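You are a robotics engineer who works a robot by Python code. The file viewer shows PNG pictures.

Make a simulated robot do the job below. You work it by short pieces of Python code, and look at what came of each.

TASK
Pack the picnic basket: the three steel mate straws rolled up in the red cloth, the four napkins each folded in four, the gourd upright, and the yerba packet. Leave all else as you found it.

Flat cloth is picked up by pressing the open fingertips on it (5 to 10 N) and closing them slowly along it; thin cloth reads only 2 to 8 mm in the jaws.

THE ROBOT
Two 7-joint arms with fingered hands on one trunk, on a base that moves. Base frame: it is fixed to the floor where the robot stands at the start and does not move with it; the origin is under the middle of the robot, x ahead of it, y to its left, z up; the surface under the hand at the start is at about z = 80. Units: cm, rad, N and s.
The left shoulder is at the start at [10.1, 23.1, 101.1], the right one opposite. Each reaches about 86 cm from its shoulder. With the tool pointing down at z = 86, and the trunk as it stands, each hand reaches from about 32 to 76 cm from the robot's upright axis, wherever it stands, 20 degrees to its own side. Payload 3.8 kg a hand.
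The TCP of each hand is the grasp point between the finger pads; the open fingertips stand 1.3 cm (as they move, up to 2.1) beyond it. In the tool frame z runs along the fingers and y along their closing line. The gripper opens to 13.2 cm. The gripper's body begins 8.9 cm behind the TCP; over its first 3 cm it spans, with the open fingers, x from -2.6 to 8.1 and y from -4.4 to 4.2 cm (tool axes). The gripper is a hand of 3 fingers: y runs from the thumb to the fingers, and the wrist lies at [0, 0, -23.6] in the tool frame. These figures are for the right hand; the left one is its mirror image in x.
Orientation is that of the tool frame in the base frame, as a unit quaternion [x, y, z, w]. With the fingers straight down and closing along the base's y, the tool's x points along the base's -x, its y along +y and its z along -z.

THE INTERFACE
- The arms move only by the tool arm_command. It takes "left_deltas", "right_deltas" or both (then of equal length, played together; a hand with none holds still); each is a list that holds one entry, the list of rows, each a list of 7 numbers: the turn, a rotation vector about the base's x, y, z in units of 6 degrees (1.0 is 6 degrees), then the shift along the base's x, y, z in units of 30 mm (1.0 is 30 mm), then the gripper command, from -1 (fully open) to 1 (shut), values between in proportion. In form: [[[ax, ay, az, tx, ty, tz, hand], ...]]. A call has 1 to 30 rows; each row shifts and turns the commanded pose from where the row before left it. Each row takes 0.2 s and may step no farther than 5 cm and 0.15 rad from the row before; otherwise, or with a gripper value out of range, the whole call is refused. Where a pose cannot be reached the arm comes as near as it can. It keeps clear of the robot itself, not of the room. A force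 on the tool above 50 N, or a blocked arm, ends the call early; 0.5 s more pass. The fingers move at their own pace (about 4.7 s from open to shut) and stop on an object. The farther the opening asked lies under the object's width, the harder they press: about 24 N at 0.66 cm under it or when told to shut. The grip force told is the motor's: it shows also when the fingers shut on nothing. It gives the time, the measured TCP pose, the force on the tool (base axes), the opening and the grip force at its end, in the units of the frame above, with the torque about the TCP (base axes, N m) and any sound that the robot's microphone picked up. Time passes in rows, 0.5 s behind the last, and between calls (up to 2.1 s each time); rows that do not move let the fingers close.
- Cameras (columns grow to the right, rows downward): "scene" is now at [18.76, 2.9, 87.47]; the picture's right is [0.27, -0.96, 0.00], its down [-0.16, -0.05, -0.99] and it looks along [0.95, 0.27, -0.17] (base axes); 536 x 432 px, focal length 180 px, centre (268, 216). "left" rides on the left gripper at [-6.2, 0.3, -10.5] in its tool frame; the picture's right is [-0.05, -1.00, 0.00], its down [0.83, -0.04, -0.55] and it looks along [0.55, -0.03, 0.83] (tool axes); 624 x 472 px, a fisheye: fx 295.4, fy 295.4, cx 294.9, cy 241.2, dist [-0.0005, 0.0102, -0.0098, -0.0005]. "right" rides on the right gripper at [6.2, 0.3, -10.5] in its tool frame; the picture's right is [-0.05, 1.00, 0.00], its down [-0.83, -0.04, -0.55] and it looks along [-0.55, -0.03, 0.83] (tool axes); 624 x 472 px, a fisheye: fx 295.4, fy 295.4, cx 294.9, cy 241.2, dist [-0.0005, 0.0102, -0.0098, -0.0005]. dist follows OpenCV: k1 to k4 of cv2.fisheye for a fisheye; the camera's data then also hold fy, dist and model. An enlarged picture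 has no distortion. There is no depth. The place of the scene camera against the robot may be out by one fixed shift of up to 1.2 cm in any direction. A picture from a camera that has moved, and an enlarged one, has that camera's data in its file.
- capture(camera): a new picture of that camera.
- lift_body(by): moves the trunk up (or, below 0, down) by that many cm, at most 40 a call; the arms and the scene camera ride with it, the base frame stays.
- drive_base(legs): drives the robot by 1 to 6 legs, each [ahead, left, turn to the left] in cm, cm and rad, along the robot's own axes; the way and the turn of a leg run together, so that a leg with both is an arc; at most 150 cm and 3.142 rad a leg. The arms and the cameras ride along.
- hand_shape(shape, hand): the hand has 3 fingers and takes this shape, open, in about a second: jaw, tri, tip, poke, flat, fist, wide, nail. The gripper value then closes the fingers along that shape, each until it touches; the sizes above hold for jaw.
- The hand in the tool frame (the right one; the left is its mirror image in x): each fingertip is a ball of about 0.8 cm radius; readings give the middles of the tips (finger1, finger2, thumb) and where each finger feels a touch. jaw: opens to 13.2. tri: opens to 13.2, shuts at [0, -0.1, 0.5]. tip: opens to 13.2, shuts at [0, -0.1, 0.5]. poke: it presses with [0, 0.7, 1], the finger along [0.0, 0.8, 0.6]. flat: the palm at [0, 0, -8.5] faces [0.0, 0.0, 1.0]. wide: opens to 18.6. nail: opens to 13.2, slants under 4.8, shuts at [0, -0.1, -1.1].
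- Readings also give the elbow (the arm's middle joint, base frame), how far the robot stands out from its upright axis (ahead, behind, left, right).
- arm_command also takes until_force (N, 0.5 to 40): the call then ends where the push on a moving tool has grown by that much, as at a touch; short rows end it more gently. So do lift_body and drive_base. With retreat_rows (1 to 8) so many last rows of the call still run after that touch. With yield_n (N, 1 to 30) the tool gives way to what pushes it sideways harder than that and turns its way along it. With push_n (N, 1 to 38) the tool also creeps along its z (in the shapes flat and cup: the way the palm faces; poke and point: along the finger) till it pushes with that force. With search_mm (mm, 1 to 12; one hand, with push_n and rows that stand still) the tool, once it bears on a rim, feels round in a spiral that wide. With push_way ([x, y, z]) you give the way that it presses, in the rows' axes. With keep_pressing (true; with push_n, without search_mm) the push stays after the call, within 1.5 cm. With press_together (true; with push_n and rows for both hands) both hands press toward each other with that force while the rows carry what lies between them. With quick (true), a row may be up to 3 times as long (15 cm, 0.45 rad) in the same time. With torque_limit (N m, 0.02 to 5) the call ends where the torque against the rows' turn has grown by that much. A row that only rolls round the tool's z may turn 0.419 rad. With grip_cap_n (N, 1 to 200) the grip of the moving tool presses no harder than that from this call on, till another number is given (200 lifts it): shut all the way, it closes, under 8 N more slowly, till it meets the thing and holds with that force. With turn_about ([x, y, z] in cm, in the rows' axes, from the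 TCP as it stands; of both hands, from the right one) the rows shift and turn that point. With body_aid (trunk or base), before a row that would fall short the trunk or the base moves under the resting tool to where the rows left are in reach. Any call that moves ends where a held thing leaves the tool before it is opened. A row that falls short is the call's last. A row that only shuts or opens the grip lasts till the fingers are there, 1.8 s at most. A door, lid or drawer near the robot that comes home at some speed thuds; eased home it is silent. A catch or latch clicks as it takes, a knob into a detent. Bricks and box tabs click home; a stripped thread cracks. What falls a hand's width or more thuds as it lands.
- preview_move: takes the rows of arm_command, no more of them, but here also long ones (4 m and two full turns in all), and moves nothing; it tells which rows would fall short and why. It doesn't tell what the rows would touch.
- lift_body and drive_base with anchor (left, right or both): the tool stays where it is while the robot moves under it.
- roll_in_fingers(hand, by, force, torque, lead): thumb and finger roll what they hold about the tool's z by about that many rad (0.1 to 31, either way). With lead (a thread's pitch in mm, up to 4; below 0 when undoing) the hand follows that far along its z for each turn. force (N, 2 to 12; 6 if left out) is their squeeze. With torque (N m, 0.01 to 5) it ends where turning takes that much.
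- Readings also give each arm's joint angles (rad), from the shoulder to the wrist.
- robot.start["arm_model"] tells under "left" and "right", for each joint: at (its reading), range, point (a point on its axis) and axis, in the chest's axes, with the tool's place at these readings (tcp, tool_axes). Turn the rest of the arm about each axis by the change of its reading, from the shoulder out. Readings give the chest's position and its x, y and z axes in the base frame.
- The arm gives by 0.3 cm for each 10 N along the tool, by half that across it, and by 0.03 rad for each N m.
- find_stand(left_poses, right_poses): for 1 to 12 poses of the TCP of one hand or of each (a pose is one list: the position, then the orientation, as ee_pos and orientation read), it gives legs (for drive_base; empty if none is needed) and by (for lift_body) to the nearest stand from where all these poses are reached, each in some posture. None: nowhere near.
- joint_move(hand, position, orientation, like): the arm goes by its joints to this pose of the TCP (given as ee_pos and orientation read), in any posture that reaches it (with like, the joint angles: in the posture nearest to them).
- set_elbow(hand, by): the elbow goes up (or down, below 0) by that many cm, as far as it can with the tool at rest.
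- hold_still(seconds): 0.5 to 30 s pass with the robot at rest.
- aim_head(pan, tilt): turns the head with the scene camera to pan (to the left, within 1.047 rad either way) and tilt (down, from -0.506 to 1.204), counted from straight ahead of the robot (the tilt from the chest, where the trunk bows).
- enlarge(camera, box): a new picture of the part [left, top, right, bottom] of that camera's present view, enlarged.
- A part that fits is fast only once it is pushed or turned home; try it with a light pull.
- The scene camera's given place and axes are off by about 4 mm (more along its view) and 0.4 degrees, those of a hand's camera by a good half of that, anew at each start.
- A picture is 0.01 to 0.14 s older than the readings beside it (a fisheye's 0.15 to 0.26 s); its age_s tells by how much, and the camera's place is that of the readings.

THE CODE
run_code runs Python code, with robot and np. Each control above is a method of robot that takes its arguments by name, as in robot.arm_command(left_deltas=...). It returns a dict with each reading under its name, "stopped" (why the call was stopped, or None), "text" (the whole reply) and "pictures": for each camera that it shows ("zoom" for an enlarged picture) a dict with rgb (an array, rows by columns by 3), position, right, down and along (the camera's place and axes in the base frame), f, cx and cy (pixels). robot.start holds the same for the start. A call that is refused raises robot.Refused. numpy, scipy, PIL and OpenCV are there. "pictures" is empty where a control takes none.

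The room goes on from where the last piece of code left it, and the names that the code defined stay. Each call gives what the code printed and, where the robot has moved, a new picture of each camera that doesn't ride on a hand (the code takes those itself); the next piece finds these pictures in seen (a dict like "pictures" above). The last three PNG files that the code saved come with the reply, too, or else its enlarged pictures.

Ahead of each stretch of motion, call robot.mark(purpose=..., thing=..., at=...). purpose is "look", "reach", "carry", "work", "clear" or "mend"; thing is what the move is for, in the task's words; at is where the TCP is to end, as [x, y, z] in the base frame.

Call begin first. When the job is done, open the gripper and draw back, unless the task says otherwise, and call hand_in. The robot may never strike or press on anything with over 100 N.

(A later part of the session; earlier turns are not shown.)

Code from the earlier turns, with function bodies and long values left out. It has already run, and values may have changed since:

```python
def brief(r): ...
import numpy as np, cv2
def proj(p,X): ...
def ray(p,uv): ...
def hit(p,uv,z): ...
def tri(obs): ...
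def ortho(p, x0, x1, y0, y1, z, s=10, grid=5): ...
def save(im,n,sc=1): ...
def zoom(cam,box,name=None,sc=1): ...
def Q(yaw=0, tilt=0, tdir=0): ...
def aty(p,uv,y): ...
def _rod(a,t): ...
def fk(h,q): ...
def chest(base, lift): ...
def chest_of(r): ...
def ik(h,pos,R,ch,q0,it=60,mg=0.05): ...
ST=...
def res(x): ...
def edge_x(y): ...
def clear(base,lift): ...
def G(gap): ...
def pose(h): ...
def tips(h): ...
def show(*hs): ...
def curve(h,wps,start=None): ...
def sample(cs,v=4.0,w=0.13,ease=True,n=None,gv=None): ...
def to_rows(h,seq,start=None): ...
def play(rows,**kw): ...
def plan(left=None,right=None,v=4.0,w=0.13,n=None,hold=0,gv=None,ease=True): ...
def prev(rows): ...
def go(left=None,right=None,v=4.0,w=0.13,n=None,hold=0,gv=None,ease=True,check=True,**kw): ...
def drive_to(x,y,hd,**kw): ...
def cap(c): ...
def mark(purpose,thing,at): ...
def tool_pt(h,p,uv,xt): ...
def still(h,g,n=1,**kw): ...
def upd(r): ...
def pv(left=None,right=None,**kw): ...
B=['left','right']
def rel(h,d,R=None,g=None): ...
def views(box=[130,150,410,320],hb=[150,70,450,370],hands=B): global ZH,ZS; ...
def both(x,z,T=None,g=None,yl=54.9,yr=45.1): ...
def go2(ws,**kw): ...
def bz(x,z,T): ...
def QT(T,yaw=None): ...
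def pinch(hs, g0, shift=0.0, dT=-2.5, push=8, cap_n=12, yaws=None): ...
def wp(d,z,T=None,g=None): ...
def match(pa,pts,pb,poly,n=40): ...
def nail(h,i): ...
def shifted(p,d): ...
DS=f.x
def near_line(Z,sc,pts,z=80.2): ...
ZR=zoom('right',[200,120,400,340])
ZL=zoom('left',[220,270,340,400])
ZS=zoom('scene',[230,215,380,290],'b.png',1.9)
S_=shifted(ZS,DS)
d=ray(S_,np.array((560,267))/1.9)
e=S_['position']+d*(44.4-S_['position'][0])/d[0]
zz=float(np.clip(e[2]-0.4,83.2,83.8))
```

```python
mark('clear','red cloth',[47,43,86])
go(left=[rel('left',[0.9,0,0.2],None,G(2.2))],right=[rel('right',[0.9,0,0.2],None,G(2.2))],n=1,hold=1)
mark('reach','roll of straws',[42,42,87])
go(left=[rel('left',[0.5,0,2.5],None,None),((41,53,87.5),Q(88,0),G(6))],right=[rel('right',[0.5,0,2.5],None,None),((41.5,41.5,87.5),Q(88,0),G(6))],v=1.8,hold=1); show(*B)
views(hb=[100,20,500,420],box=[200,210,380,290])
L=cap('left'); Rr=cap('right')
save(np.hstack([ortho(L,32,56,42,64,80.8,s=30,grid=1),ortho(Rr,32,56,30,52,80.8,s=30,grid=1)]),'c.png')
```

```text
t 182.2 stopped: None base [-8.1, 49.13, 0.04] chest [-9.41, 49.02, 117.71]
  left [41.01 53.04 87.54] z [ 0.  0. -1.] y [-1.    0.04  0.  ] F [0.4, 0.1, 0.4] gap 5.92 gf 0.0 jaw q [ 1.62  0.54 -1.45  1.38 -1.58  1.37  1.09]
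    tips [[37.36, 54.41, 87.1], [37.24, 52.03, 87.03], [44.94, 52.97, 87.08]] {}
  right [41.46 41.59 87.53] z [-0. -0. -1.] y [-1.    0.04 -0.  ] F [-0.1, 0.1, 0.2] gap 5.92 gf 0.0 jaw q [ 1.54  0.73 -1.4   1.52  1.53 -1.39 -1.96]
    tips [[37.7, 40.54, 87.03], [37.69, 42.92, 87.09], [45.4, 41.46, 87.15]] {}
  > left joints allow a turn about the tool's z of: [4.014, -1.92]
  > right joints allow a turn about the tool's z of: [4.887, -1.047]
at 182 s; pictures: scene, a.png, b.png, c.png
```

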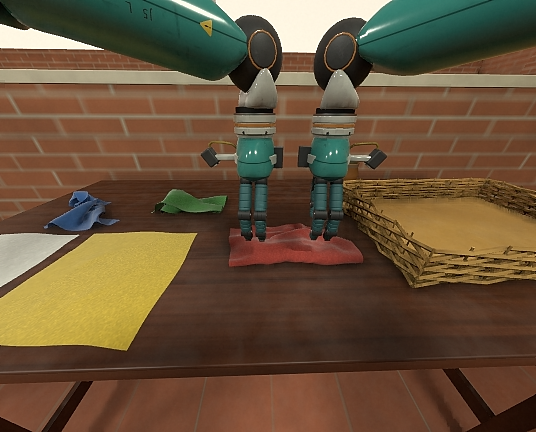

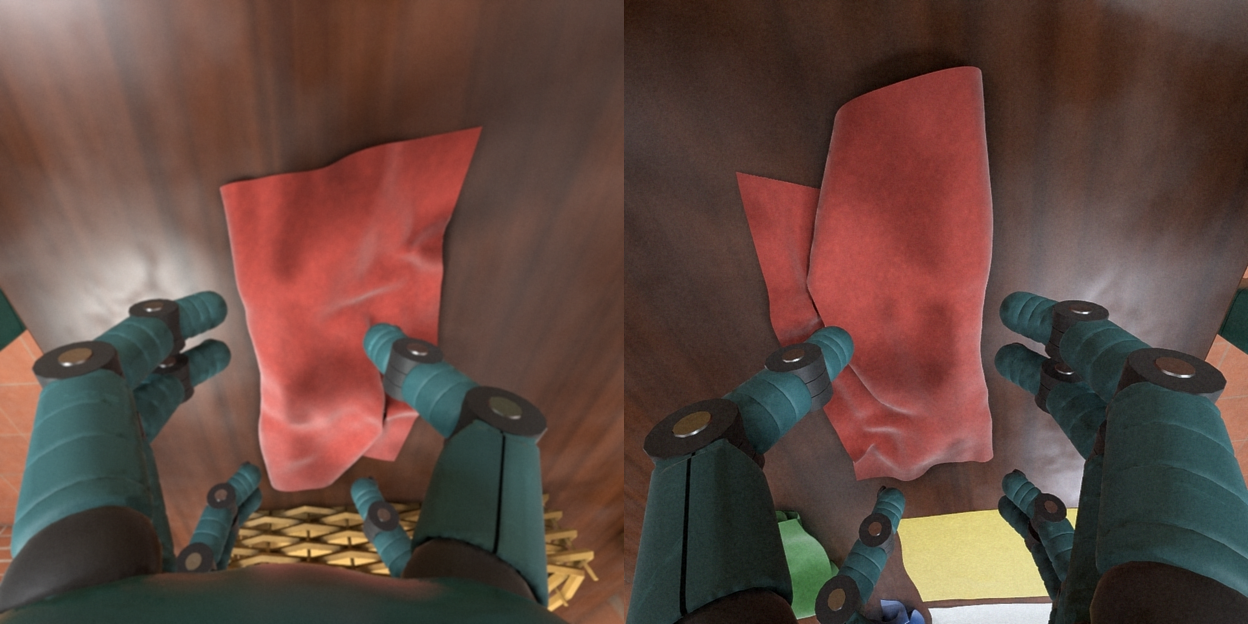

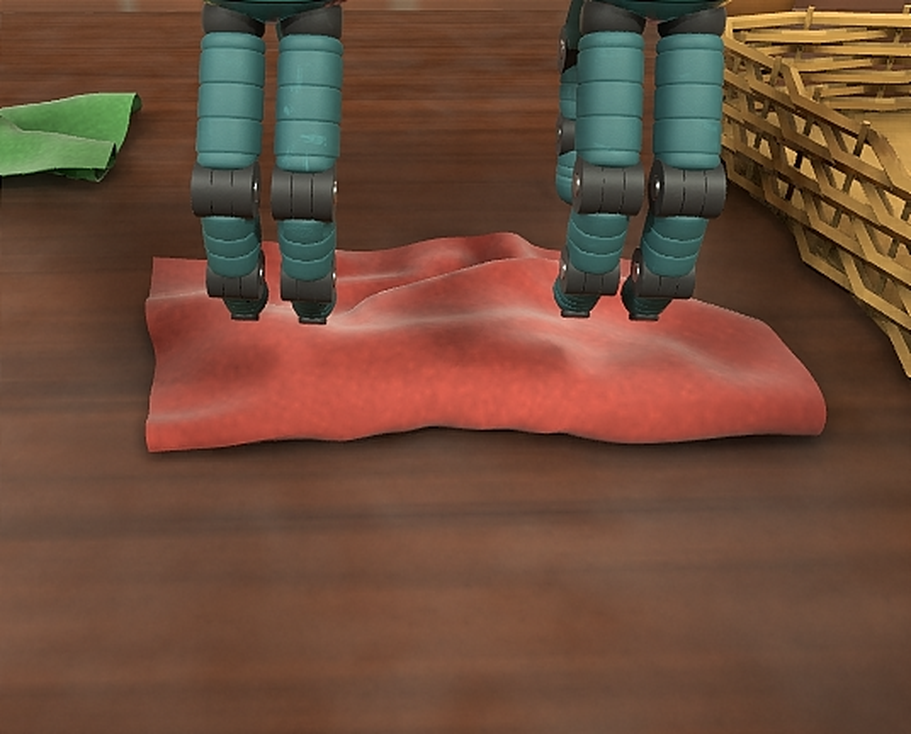

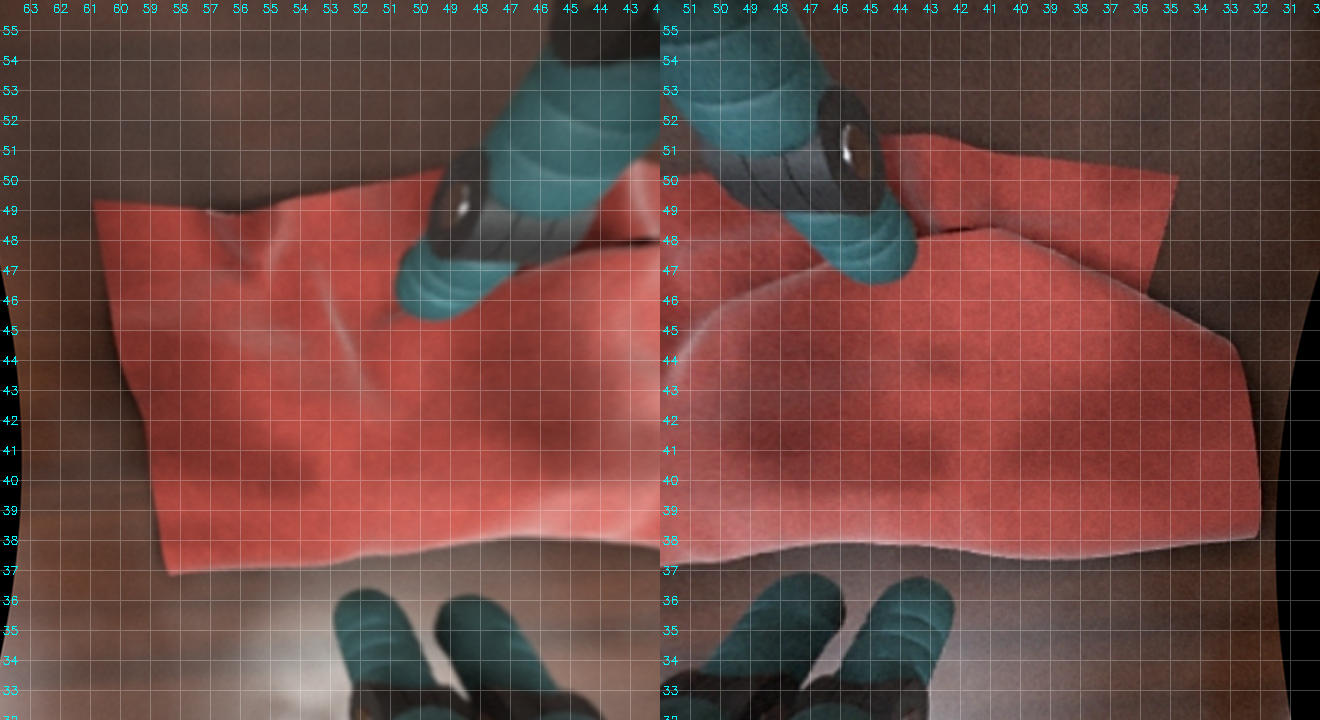

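```python
mark('reach','roll of straws',[40.4,41.5,81.4])
go(left=[((40.1,51.9,84),Q(89,-1.5),G(6.4)),((40.1,51.9,81.7),None,None)],right=[((40.4,41.5,84),Q(89,-1.5),G(6.4)),((40.4,41.5,81.9),None,None)],v=1.6)
mark('work','roll of straws',[40.4,41.5,81.3])
rows={h:[[0,0,0,0,0,0,G(6.4)]]*3+[[0,0,0,0,0,0,G(g)] for g in np.linspace(5.8,0,10)]+[[0,0,0,0,0,0,1]]*3 for h in B}
play(rows,push_n=5,grip_cap_n=14); show(*B)
views(hb=[130,50,470,390],box=[200,210,380,290])
```

```text
t 188.6 stopped: None base [-8.1, 49.13, 0.04] chest [-9.46, 49.03, 117.71]
  left [40.17 51.79 81.82] z [-0.02 -0.01 -1.  ] y [-1.    0.02  0.02] F [0.4, -0.3, 6.5] gap 1.67 gf 6.8 jaw q [ 1.54  0.46 -1.49  1.3  -1.63  1.3   1.1 ]
    tips [[38.49, 53.06, 81.42], [38.76, 50.59, 81.46], [41.59, 51.78, 81.5]] {}
  right [40.39 41.48 81.27] z [-0.03 -0.   -1.  ] y [-1.    0.02  0.03] F [-0.9, 0.1, 4.5] gap 2.82 gf 5.1 jaw q [ 1.45  0.68 -1.46  1.46  1.48 -1.31 -1.99]
    tips [[38.26, 40.34, 80.84], [38.45, 42.78, 80.91], [42.59, 41.42, 80.75]] {'right_touch': [None, [-1.14, 1.42, 0.86], None]}
  > left joints allow a turn about the tool's z of: [4.014, -1.92]
  > right joints allow a turn about the tool's z of: [5.061, -0.873]
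at 189 s; pictures: scene, a.png, b.png
```

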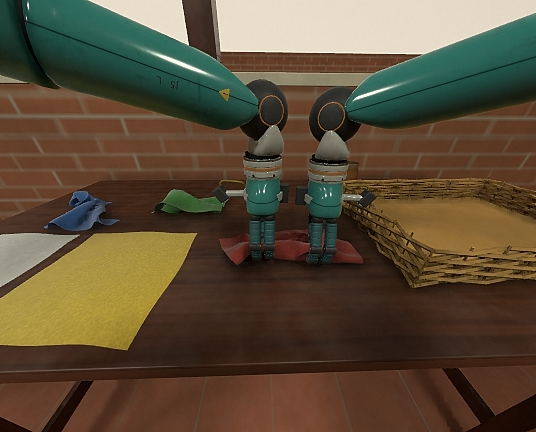

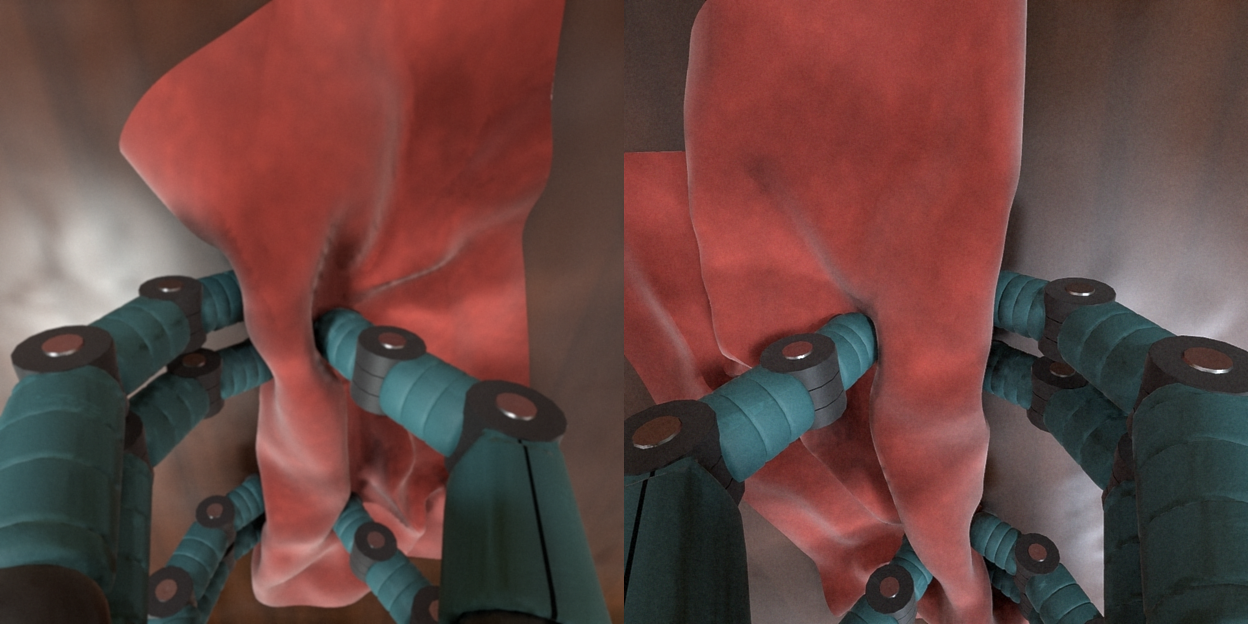

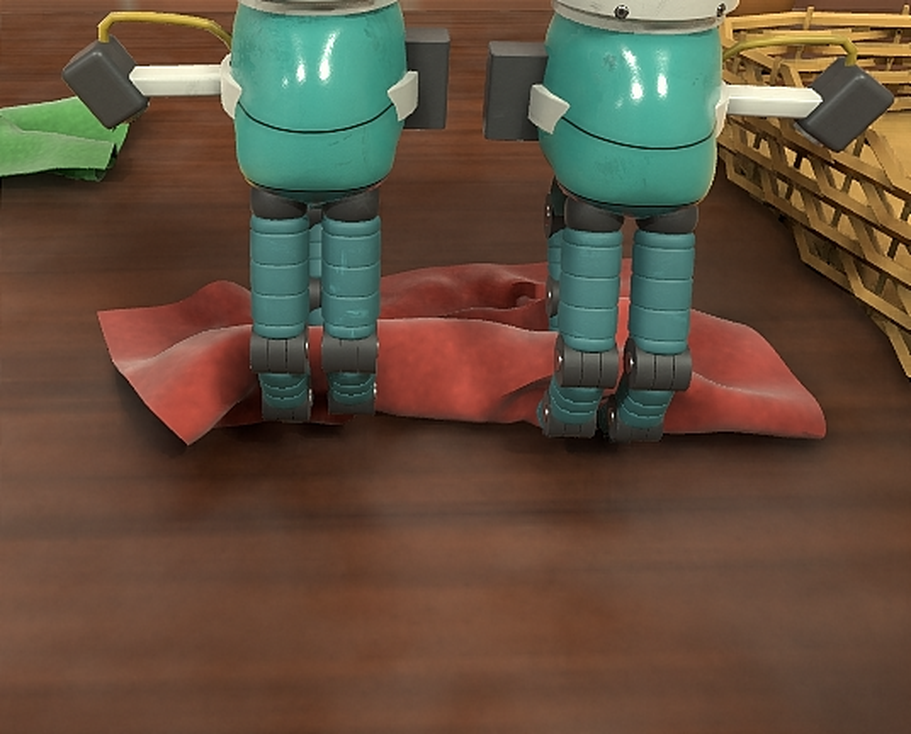

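```python
mark('carry','roll of straws',[40.4,41.5,85.5])
go(left=[rel('left',[0,0,3.8])],right=[rel('right',[0,0,4.2])],v=0.7,hold=3); show(*B)
views(hb=[100,20,500,420],box=[190,190,390,290])
```

```text
t 191.7 stopped: None base [-8.1, 49.13, 0.04] chest [-9.38, 49.03, 117.71]
  left [40.13 51.88 85.22] z [-0.02 -0.01 -1.  ] y [-1.    0.02  0.02] F [0.2, 0.1, -0.9] gap 0.56 gf 14.1 jaw q [ 1.58  0.5  -1.46  1.35 -1.59  1.35  1.12]
    tips [[39.52, 53.12, 84.83], [39.4, 50.68, 84.92], [40.87, 51.84, 85.12]] {}
  right [40.41 41.45 85.24] z [-0.03 -0.   -1.  ] y [-1.    0.02  0.03] F [0.0, 0.0, -0.2] gap 0.43 gf 14.7 jaw q [ 1.5   0.72 -1.42  1.52  1.52 -1.37 -1.97]
    tips [[39.65, 40.21, 84.85], [39.76, 42.62, 84.86], [41.0, 41.47, 85.1]] {}
  > left joints allow a turn about the tool's z of: [4.014, -1.92]
  > right joints allow a turn about the tool's z of: [4.887, -0.873]
at 192 s; pictures: scene, a.png, b.png
```

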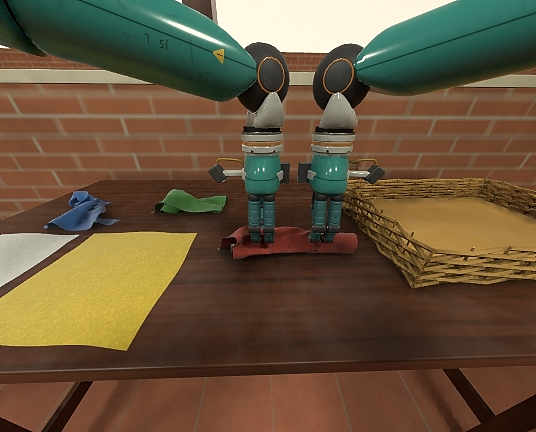

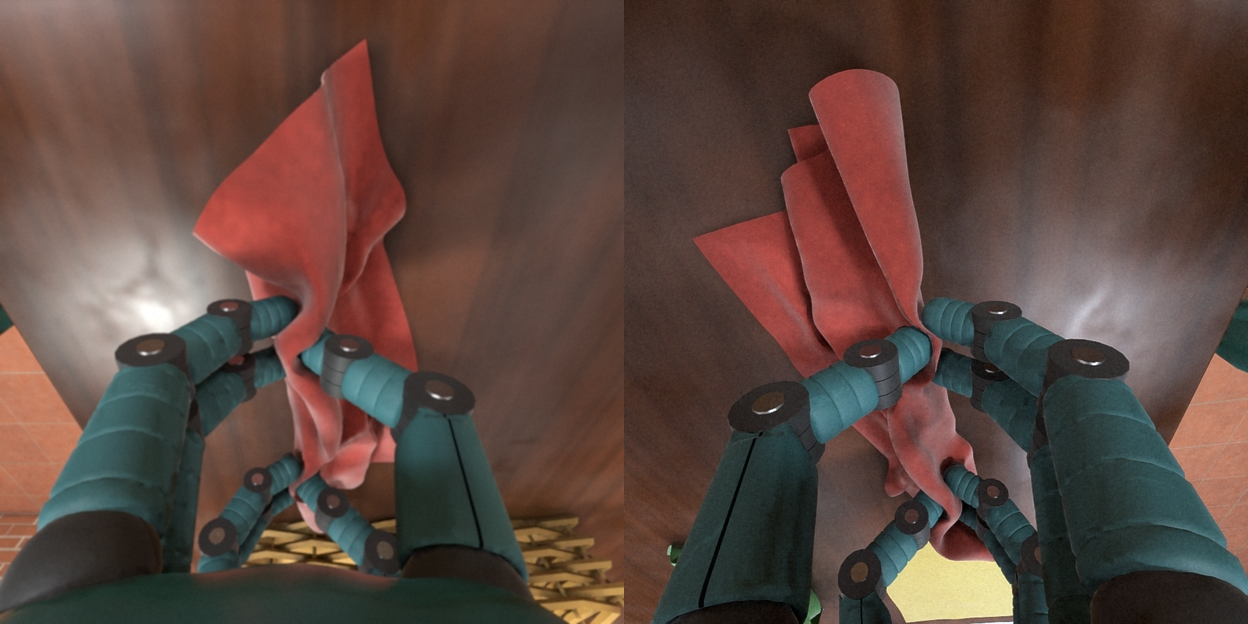

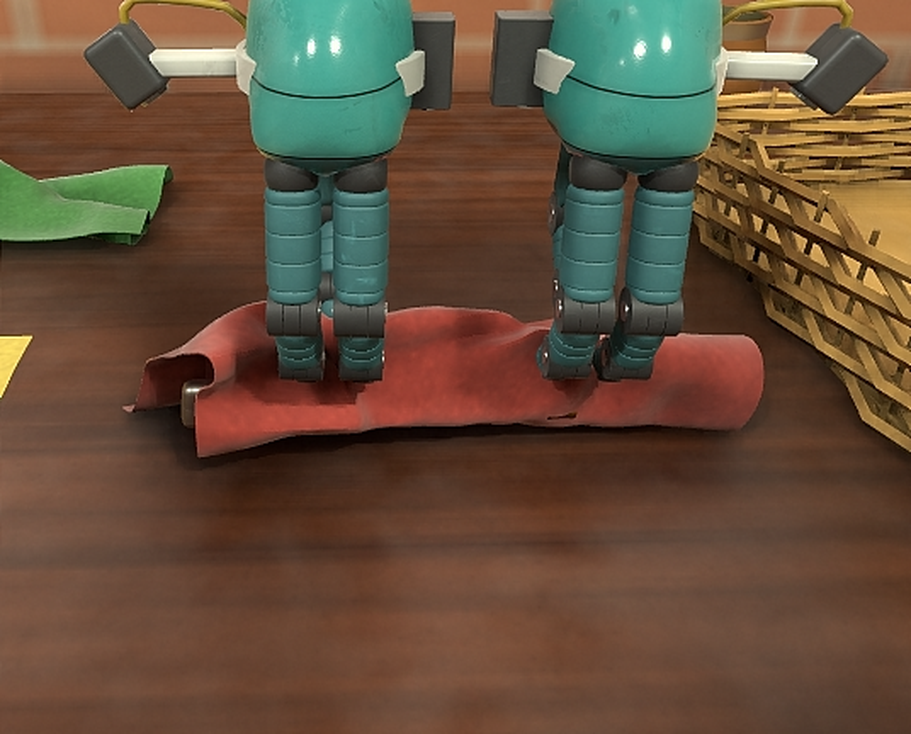

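```python
Z1=zoom('scene',[210,215,290,275],'b.png',1.8)
Z2=zoom('scene',[295,215,375,275],'c.png',1.8)
ZL=zoom('left',[200,40,400,280]); ZR=zoom('right',[130,50,340,300])
save(np.hstack([ZL['rgb'],ZR['rgb']]),'a.png',1.2)
```

```text
at 192 s; pictures: b.png, c.png, a.png
```

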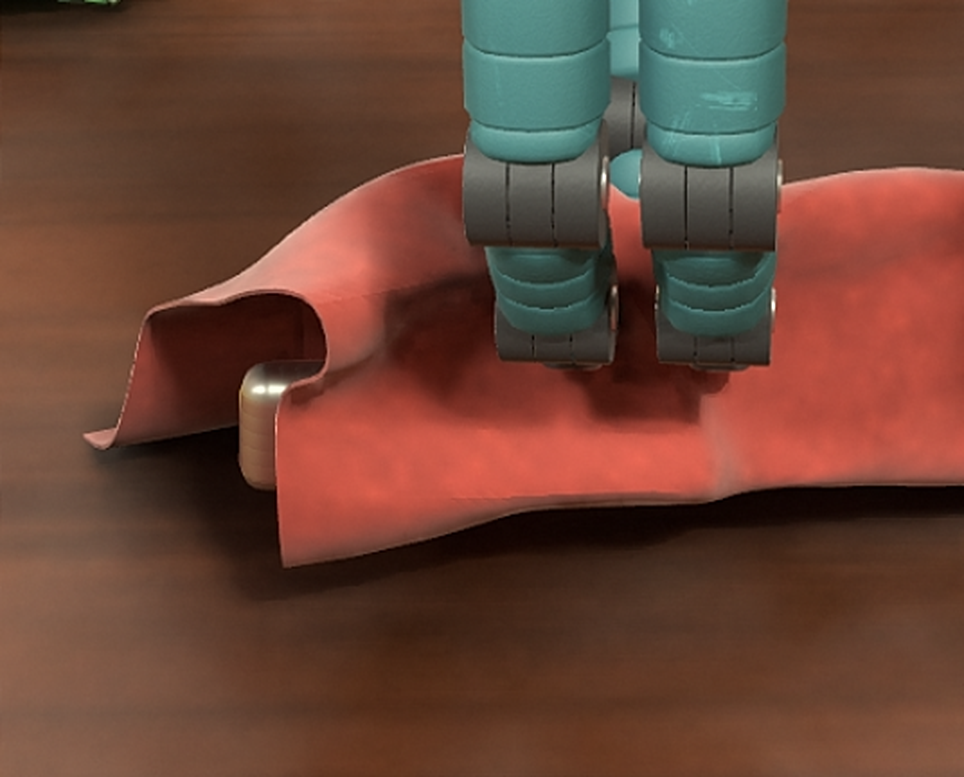

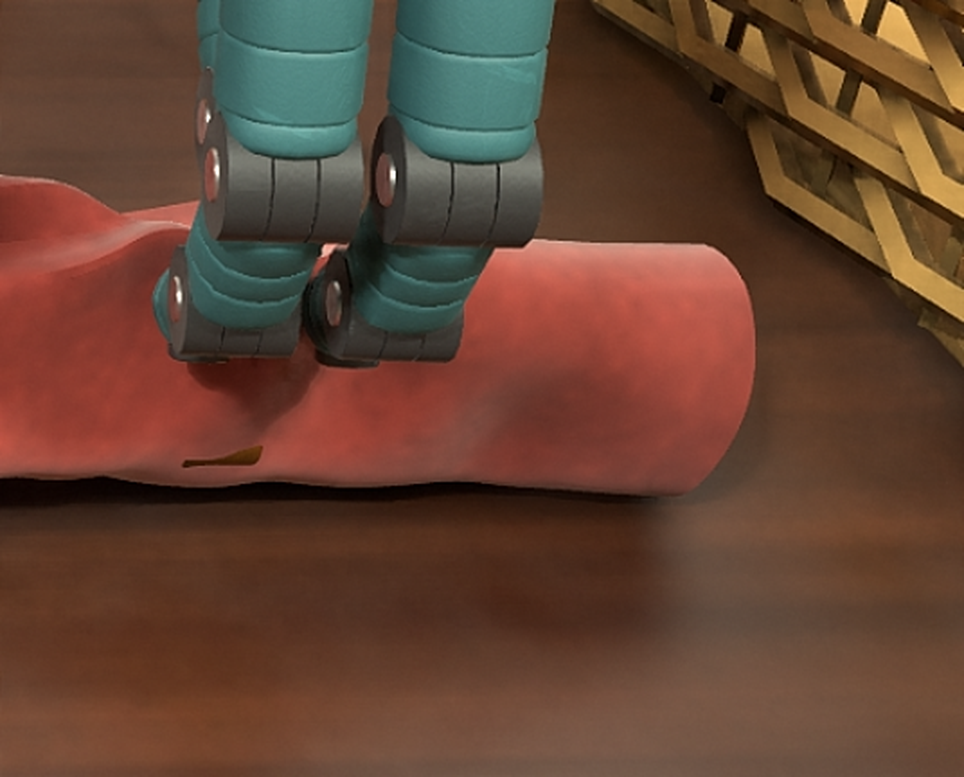

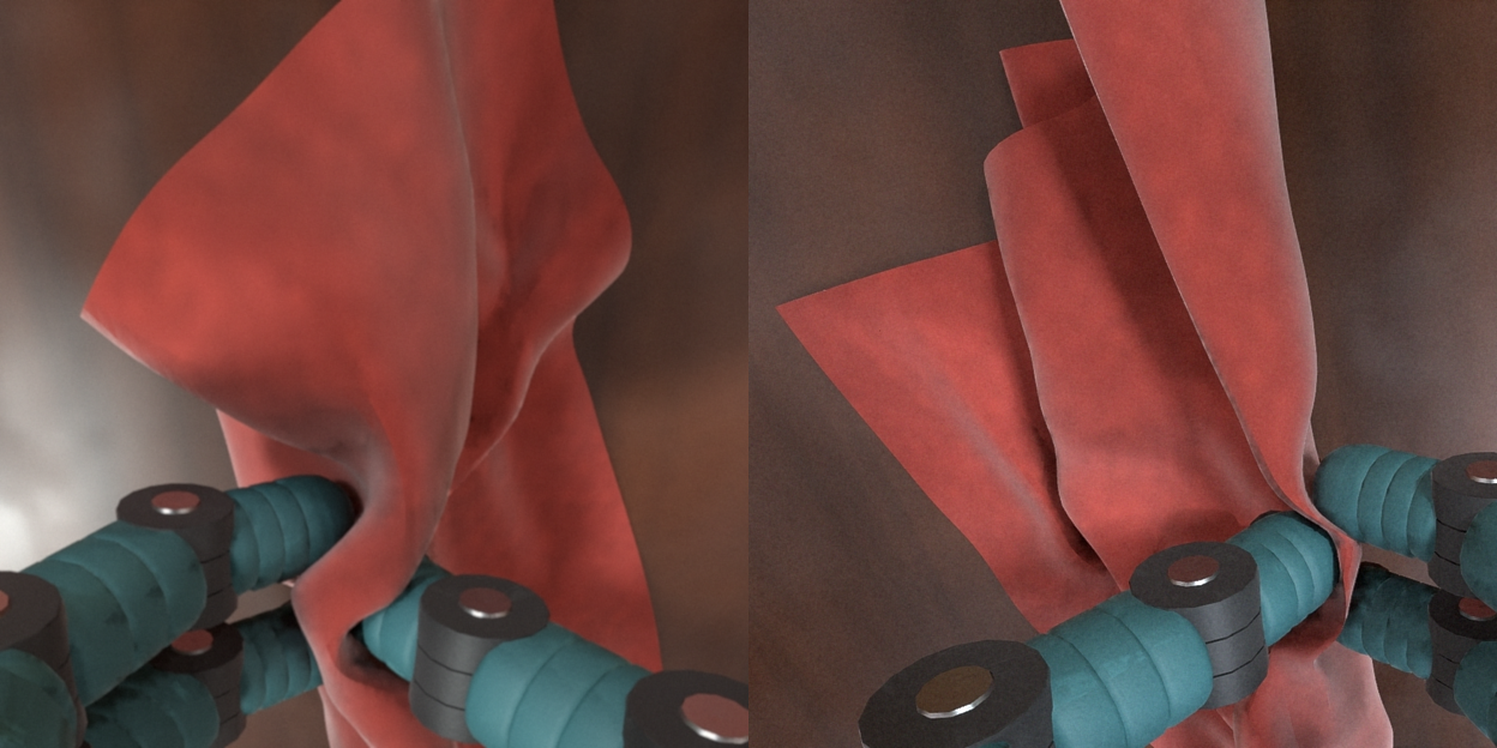

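```python
mark('mend','roll of straws',[40.4,41.5,82.5])
go(left=[((40.1,52.1,82.9),None,None)],right=[((40.4,41.4,82.7),None,None)],v=1.0)
still(B,G(3.5),2)
mark('mend','corners of the red cloth',[47,37,87])
go(left=[rel('left',[0,0,3]),((45,58,88),Q(89,0),None)],right=[rel('right',[0,0,3]),((46,37.5,88),Q(89,0),None)],v=2,hold=1); show(*B)
views(hb=[100,20,500,420],box=[200,210,380,290])
L=cap('left'); Rr=cap('right')
save(np.hstack([ortho(L,32,56,44,66,80.6,s=30,grid=1),ortho(Rr,32,56,28,50,80.4,s=30,grid=1)]),'c.png')
```

```text
t 196.1 stopped: None base [-8.1, 49.13, 0.04] chest [-9.43, 49.02, 117.74]
  left [44.97 58.04 88.04] z [ 0.  0. -1.] y [-1.    0.02 -0.  ] F [-0.4, 0.2, -0.1] gap 3.53 gf 0.1 jaw q [ 1.6   0.59 -1.43  1.26 -1.56  1.38  0.93]
    tips [[42.4, 59.28, 87.59], [42.37, 56.8, 87.52], [47.63, 57.95, 87.68]] {}
  right [46.01 37.58 88.03] z [-0.    0.01 -1.  ] y [-1.    0.01  0.  ] F [0.4, 0.0, 0.1] gap 3.6 gf 0.0 jaw q [ 1.53  0.76 -1.38  1.35  1.57 -1.39 -2.19]
    tips [[43.43, 36.41, 87.53], [43.46, 38.81, 87.57], [48.6, 37.55, 87.65]] {}
  > left joints allow a turn about the tool's z of: [3.84, -2.094]
  > right joints allow a turn about the tool's z of: [5.061, -0.698]
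at 196 s; pictures: scene, a.png, b.png, c.png
```

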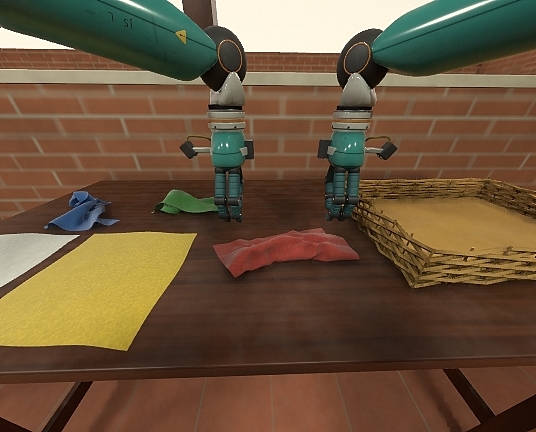

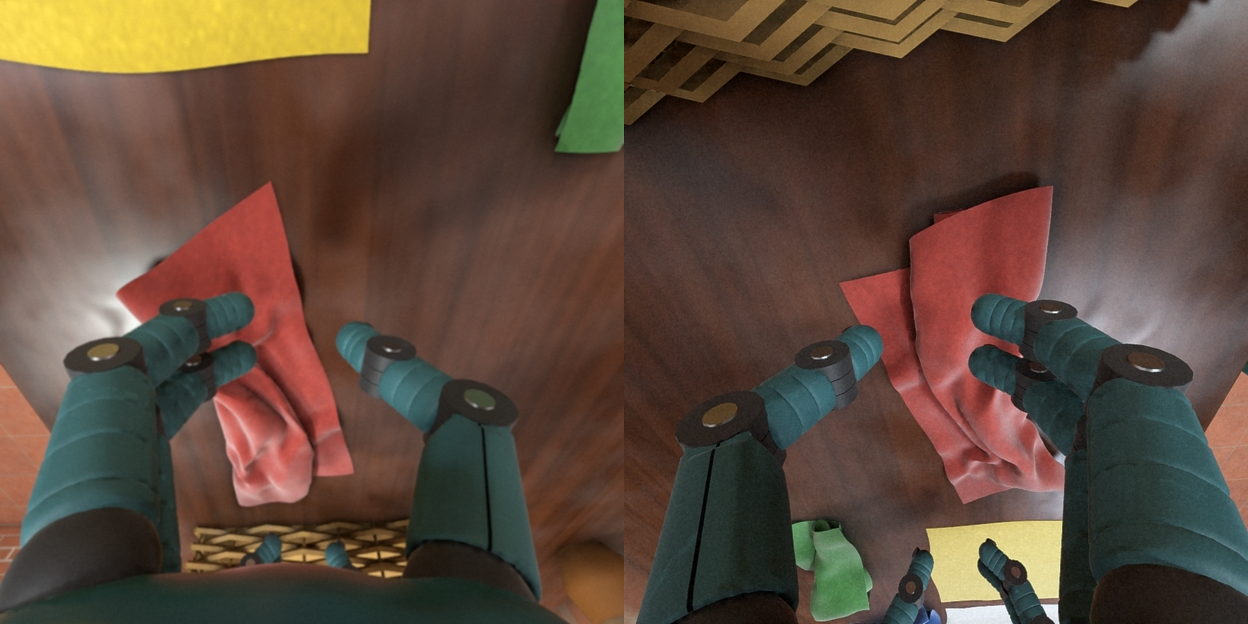

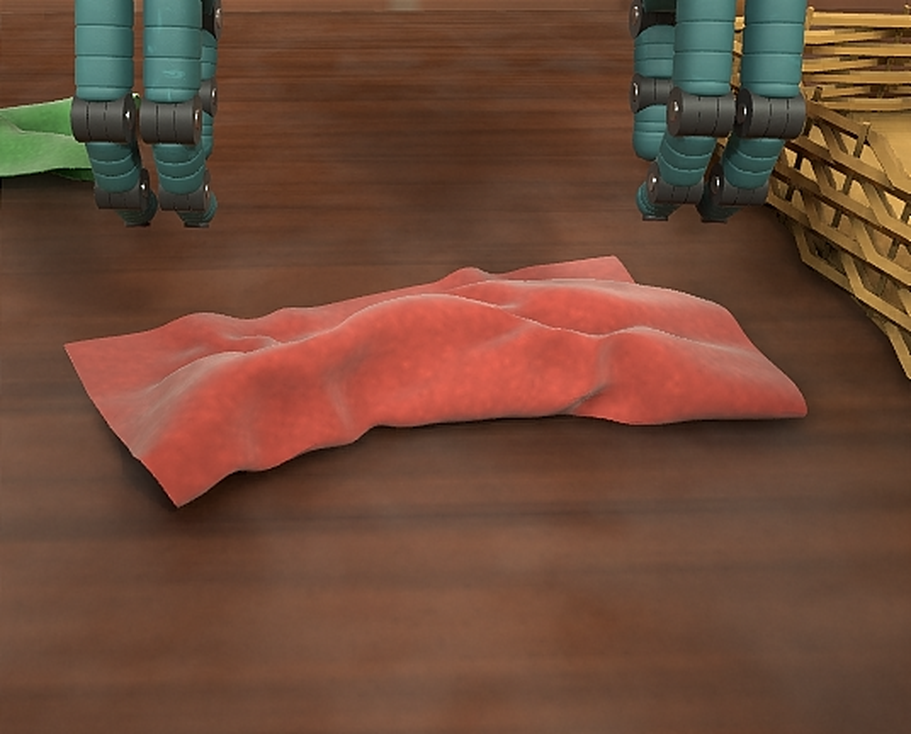

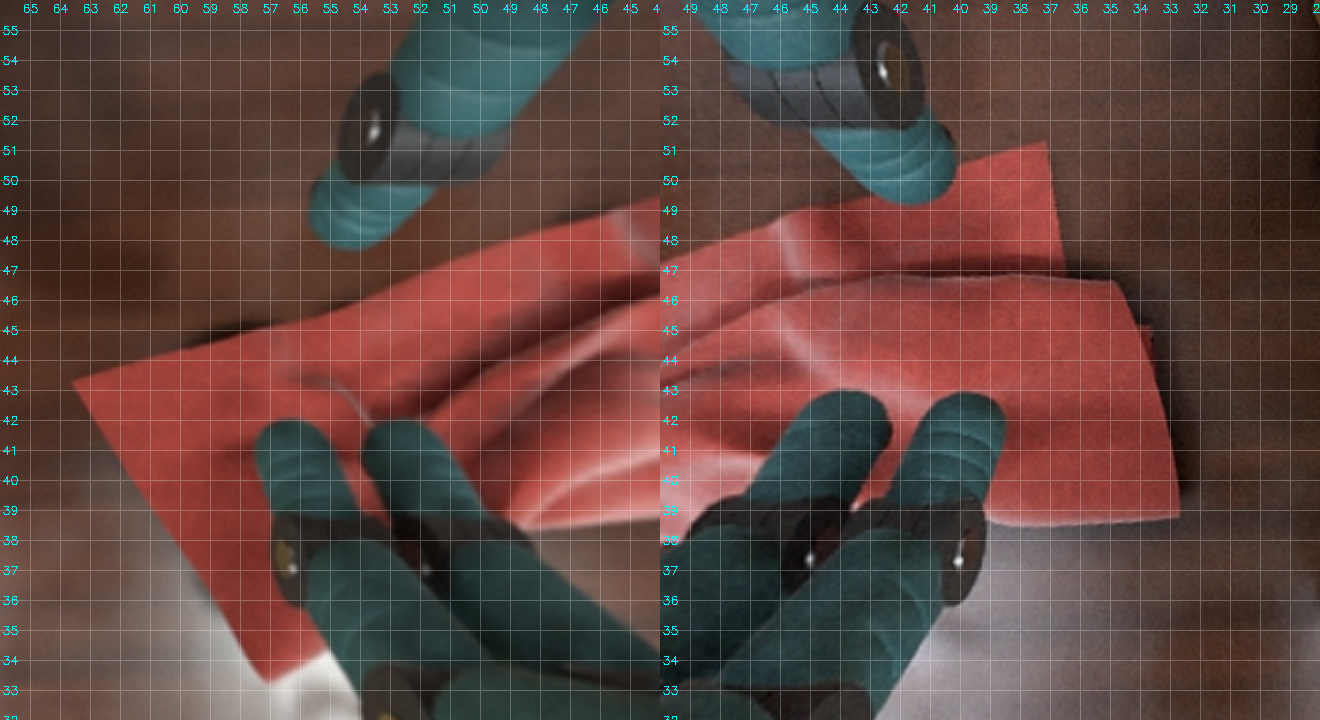

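```python
e=np.array([43.2-51.3,63.6-37.1]); e/=np.linalg.norm(e); nrm=np.array([-e[1],e[0]])  # nrm points into the cloth
cl=np.array([43.2,63.6])-e*3.9+nrm*1.75; cr=np.array([51.3,37.1])+e*3.3+nrm*1.75; print(cl,cr)
mark('mend','corners of the red cloth',[*cr,81.3])
go(left=[((*cl,84),QT(-1.3,17),G(3.4)),((*cl,81.6),None,None)],right=[((*cr,84),QT(-1.3,17),G(3.4)),((*cr,81.6),None,None)],v=2,w=0.145)
pinch(B,3.4,shift=0); show(*B)
views(hb=[170,90,430,350],box=[190,190,390,290])
```

```text
[42.67 59.36] [48.66 39.74]
pressed [('left', [0.5, 0.7, 10.0], [-0.23, -0.07, 0.01], 3.56), ('right', [-0.4, -1.1, 10.5], [0.02, 0.08, -0.01], 3.6)]
t 202.4 stopped: None base [-8.1, 49.13, 0.04] chest [-9.53, 49.01, 117.74]
  left [42.7  59.12 80.89] z [-0.02  0.06 -1.  ] y [-0.29  0.96  0.06] F [1.7, -2.8, 9.4] gap 0.62 gf 12.3 jaw q [ 1.5   0.56 -1.5   1.26 -1.64  1.32 -0.29]
    tips [[43.72, 59.91, 80.75], [41.39, 59.4, 80.69], [42.89, 58.55, 80.74]] {}
  right [48.6  39.97 80.85] z [-0.02  0.06 -1.  ] y [-0.29  0.95  0.07] F [-1.3, 2.4, 8.5] gap 0.96 gf 12.3 jaw q [ 1.45  0.57 -1.39  1.03  1.57 -1.28 -1.09]
    tips [[47.24, 40.26, 80.63], [49.52, 41.18, 80.58], [48.82, 39.34, 80.62]] {'right_touch': [None, None, [0.22, -0.79, 1.13]]}
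  > left joints allow a turn about the tool's z of: [2.618, -3.316]
  > right joints allow a turn about the tool's z of: [4.014, -1.92]
at 202 s; pictures: scene, a.png, b.png
```

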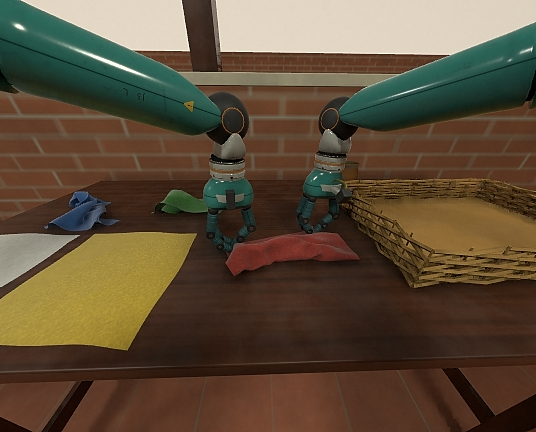

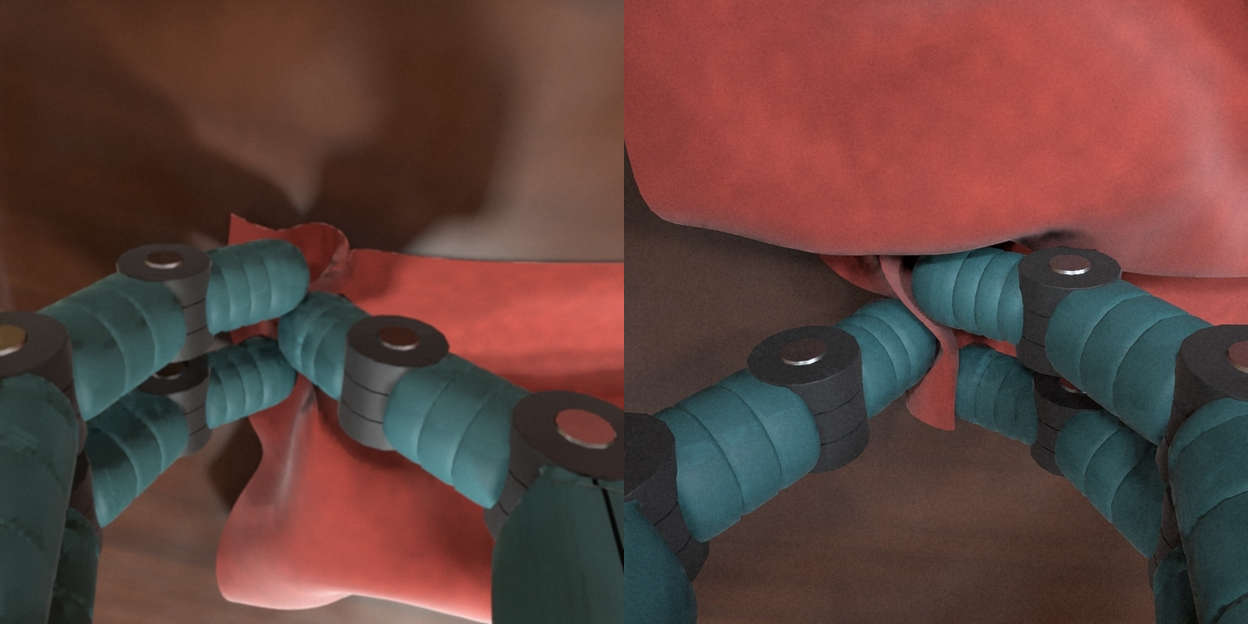

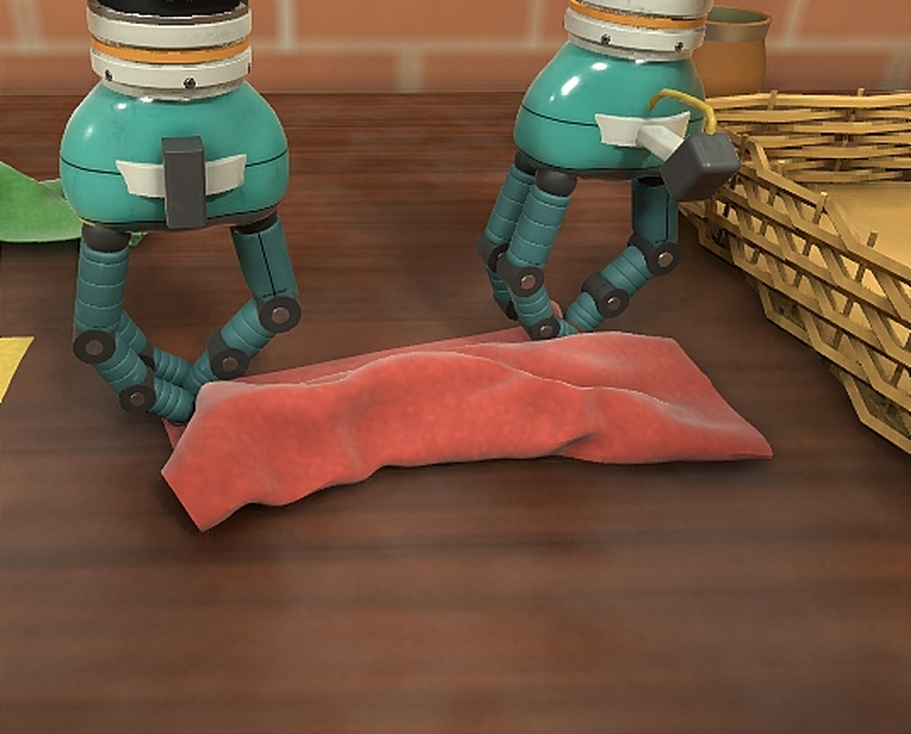

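```python
mark('mend','red cloth',[42,38.5,90])
go(left=[rel('left',[-0.3,-0.3,2]),((39.5,58,87),QT(0,10),None)],right=[rel('right',[-0.3,0,2]),((44.5,38.8,88.5),QT(0,10),None)],v=1.2); show(*B)
views(hb=[100,20,500,420],box=[190,170,390,290])
```

```text
t 203.5 stopped: stopped in row 4 (left hand): the held thing left the tool; the commanded pose is now the measured one base [-8.1, 49.13, 0.04] chest [-9.43, 49.03, 117.75]
  left [41.92 58.79 83.89] z [-0.01  0.05 -1.  ] y [-0.26  0.96  0.05] F [-0.1, 0.1, 0.0] gap 0.0 gf 3.9 jaw q [ 1.54  0.61 -1.48  1.36 -1.62  1.36 -0.27]
    tips [[42.85, 59.61, 83.44], [40.68, 58.99, 83.41], [42.05, 58.38, 83.54]] {}
  right [47.8  39.6  84.08] z [-0.02  0.04 -1.  ] y [-0.27  0.96  0.04] F [-0.1, 0.1, 0.3] gap 0.5 gf 12.2 jaw q [ 1.48  0.64 -1.38  1.16  1.56 -1.34 -0.99]
    tips [[46.44, 39.92, 83.84], [48.72, 40.58, 83.82], [47.91, 39.02, 84.0]] {}
  > left joints allow a turn about the tool's z of: [2.618, -3.316]
  > right joints allow a turn about the tool's z of: [4.014, -1.92]
  > stopped in row 4 (left hand): the held thing left the tool; the commanded pose is now the measured one
at 204 s; pictures: scene, a.png, b.png
```

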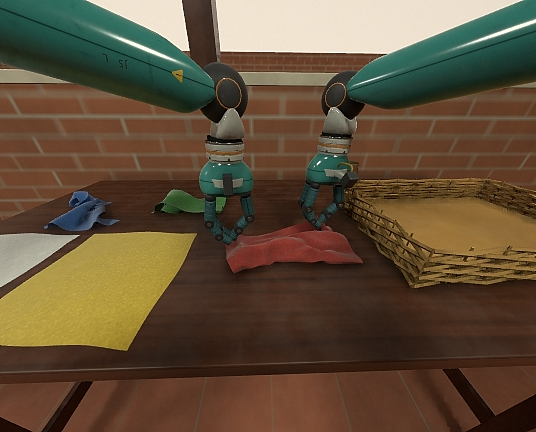

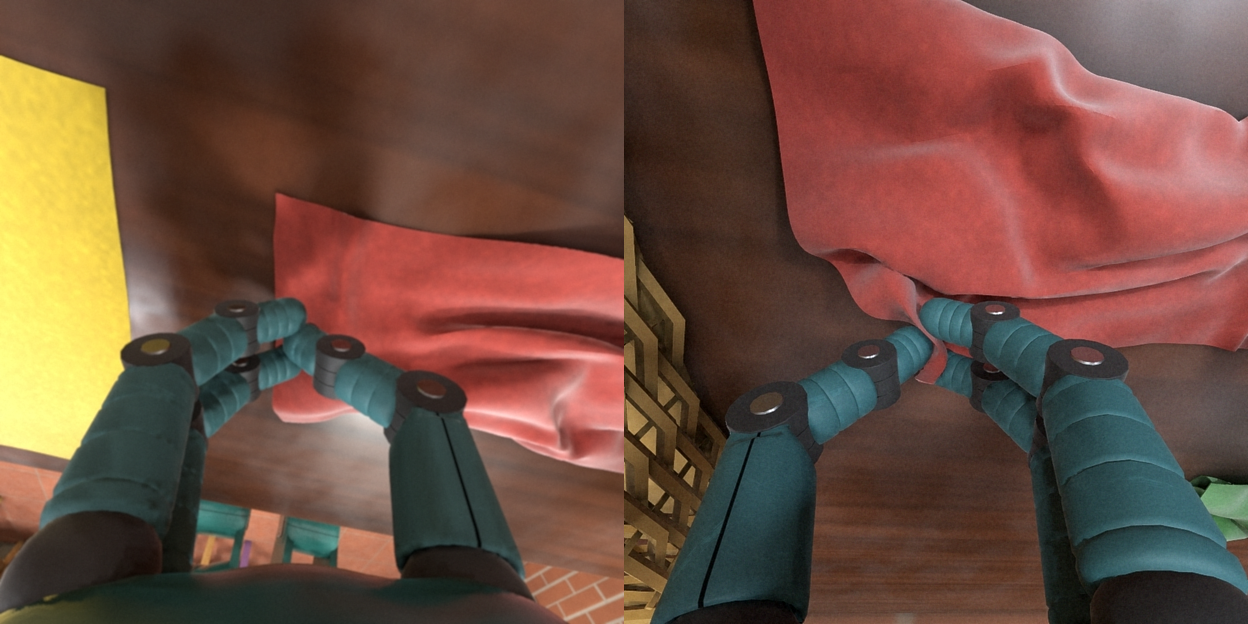

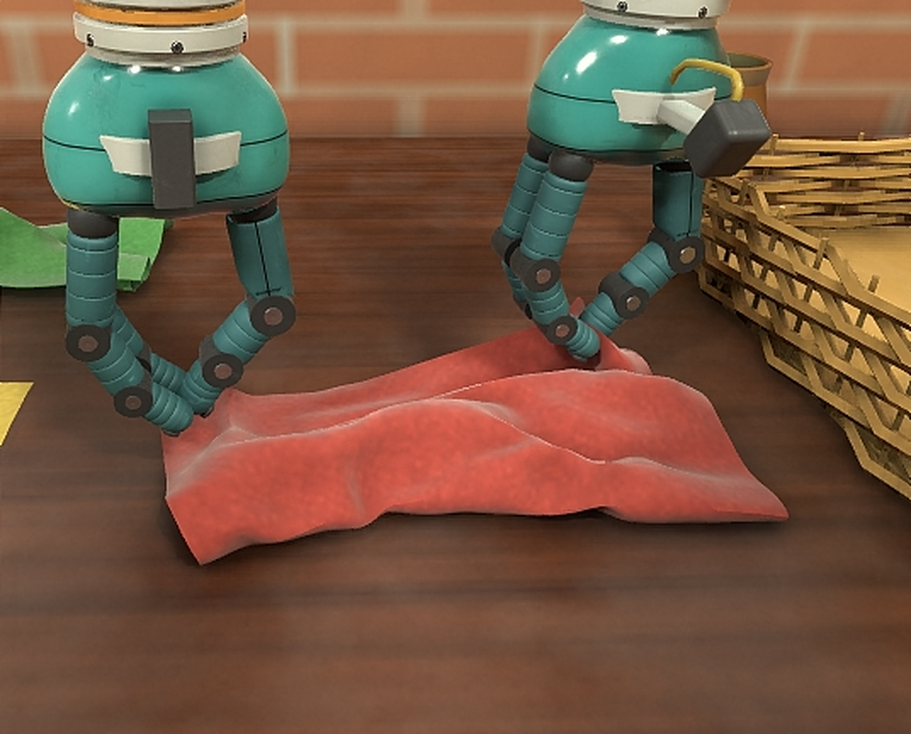

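```python
def pinch(hs,g0,shift=0.0,dT=-2.0,push=8,cap_n=12,verbose=True):
    hs=[hs] if isinstance(hs,str) else hs
    if not isinstance(shift,dict): shift={h:shift for h in hs}
    t0={h:np.array(ST[h+'_wrist_torque']) for h in hs}; U_={}; A_={}
    for h in hs:
        p,R=pose(h); u=-R.apply([0,1,0]); u[2]=0; u/=np.linalg.norm(u); U_[h]=u; A_[h]=np.cross([0,0,1],u)
    still(hs,G(g0),3,push_n=push,grip_cap_n=cap_n)
    for it in range(3):
        cop={h:float(-(np.array(ST[h+'_wrist_torque'])-t0[h])@A_[h]*100/max(ST[h+'_wrist_force'][2],2)/(g0/2+0.8)) for h in hs}  # +1: all on the thumb
        if verbose: print('press',{h:(ST[h+'_wrist_force'][2],round(cop[h],2),ST[h+'_finger_gap']) for h in hs})
        if it==2 or all(abs(c)<0.45 and ST[h+'_wrist_force'][2]>0.55*push for h,c in cop.items()): break
        play({h:[[float(x) for x in A_[h]*(-np.clip(cop[h],-1.2,1.2)*1.1*(abs(cop[h])>0.3))/6]+[0,0,0,G(g0)]]+[[0,0,0,0,0,0,G(g0)]] for h in hs},push_n=push)
    n=int(np.ceil(g0/0.48)); rows={}
    for h in hs:
        rows[h]=[[float(x) for x in A_[h]*(-dT/n)/6]+[float(x) for x in U_[h]*shift[h]*(g0/2/n)/3]+[G(g)] for g in np.linspace(g0,0,n+1)[1:]]+[[0,0,0,0,0,0,1]]*2
    return play(rows,push_n=push)
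c=hit(ZH['left'],(276,194),80.0); c2=hit(ZH['left'],(440,235),80.1); c3=hit(ZH['left'],(274,280),80.1); print(c,c2,c3)
e=(c-c2)[:2]; e/=np.linalg.norm(e); nrm=np.array([-e[1],e[0]]); yw=np.degrees(np.arctan2(-e[0],e[1])); print(yw)
cl=c[:2]-e*3.9+nrm*1.8; print(cl)
mark('mend','corner of the red cloth',[*cl,81.3])
go(left=[((*cl,83.5),QT(-0.5,yw),G(4.2)),((*cl,81.6),None,None)],v=1.0,hold=1)
pinch('left',4.2,shift=0.7); show(*B)
views(hb=[170,90,430,350],box=[190,190,390,290])
```

```text
[46.52 61.53 80.  ] [47.28 54.1  80.1 ] [42.89 60.63 80.1 ]
5.859669305611754
[45.13 57.47]
press {'left': (10.6, -0.12, 4.28)}
t 209.2 stopped: None base [-8.1, 49.13, 0.04] chest [-9.5, 49.05, 117.75]
  left [45.38 56.13 80.84] z [-0.    0.05 -1.  ] y [-0.11  0.99  0.05] F [-0.5, 2.8, 9.6] gap 0.84 gf 11.9 jaw q [ 1.52  0.43 -1.48  1.07 -1.63  1.32 -0.55]
    tips [[46.5, 56.97, 80.61], [44.12, 56.8, 80.61], [45.42, 55.58, 80.72]] {}
  right [47.73 39.62 84.08] z [-0.02  0.04 -1.  ] y [-0.27  0.96  0.05] F [0.2, 0.0, 0.3] gap 0.15 gf 11.8 jaw q [ 1.48  0.63 -1.38  1.15  1.56 -1.34 -0.99]
    tips [[46.4, 39.93, 83.67], [48.67, 40.54, 83.61], [47.83, 39.03, 83.85]] {}
  > left joints allow a turn about the tool's z of: [2.443, -3.491]
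at 209 s; pictures: scene, a.png, b.png
```

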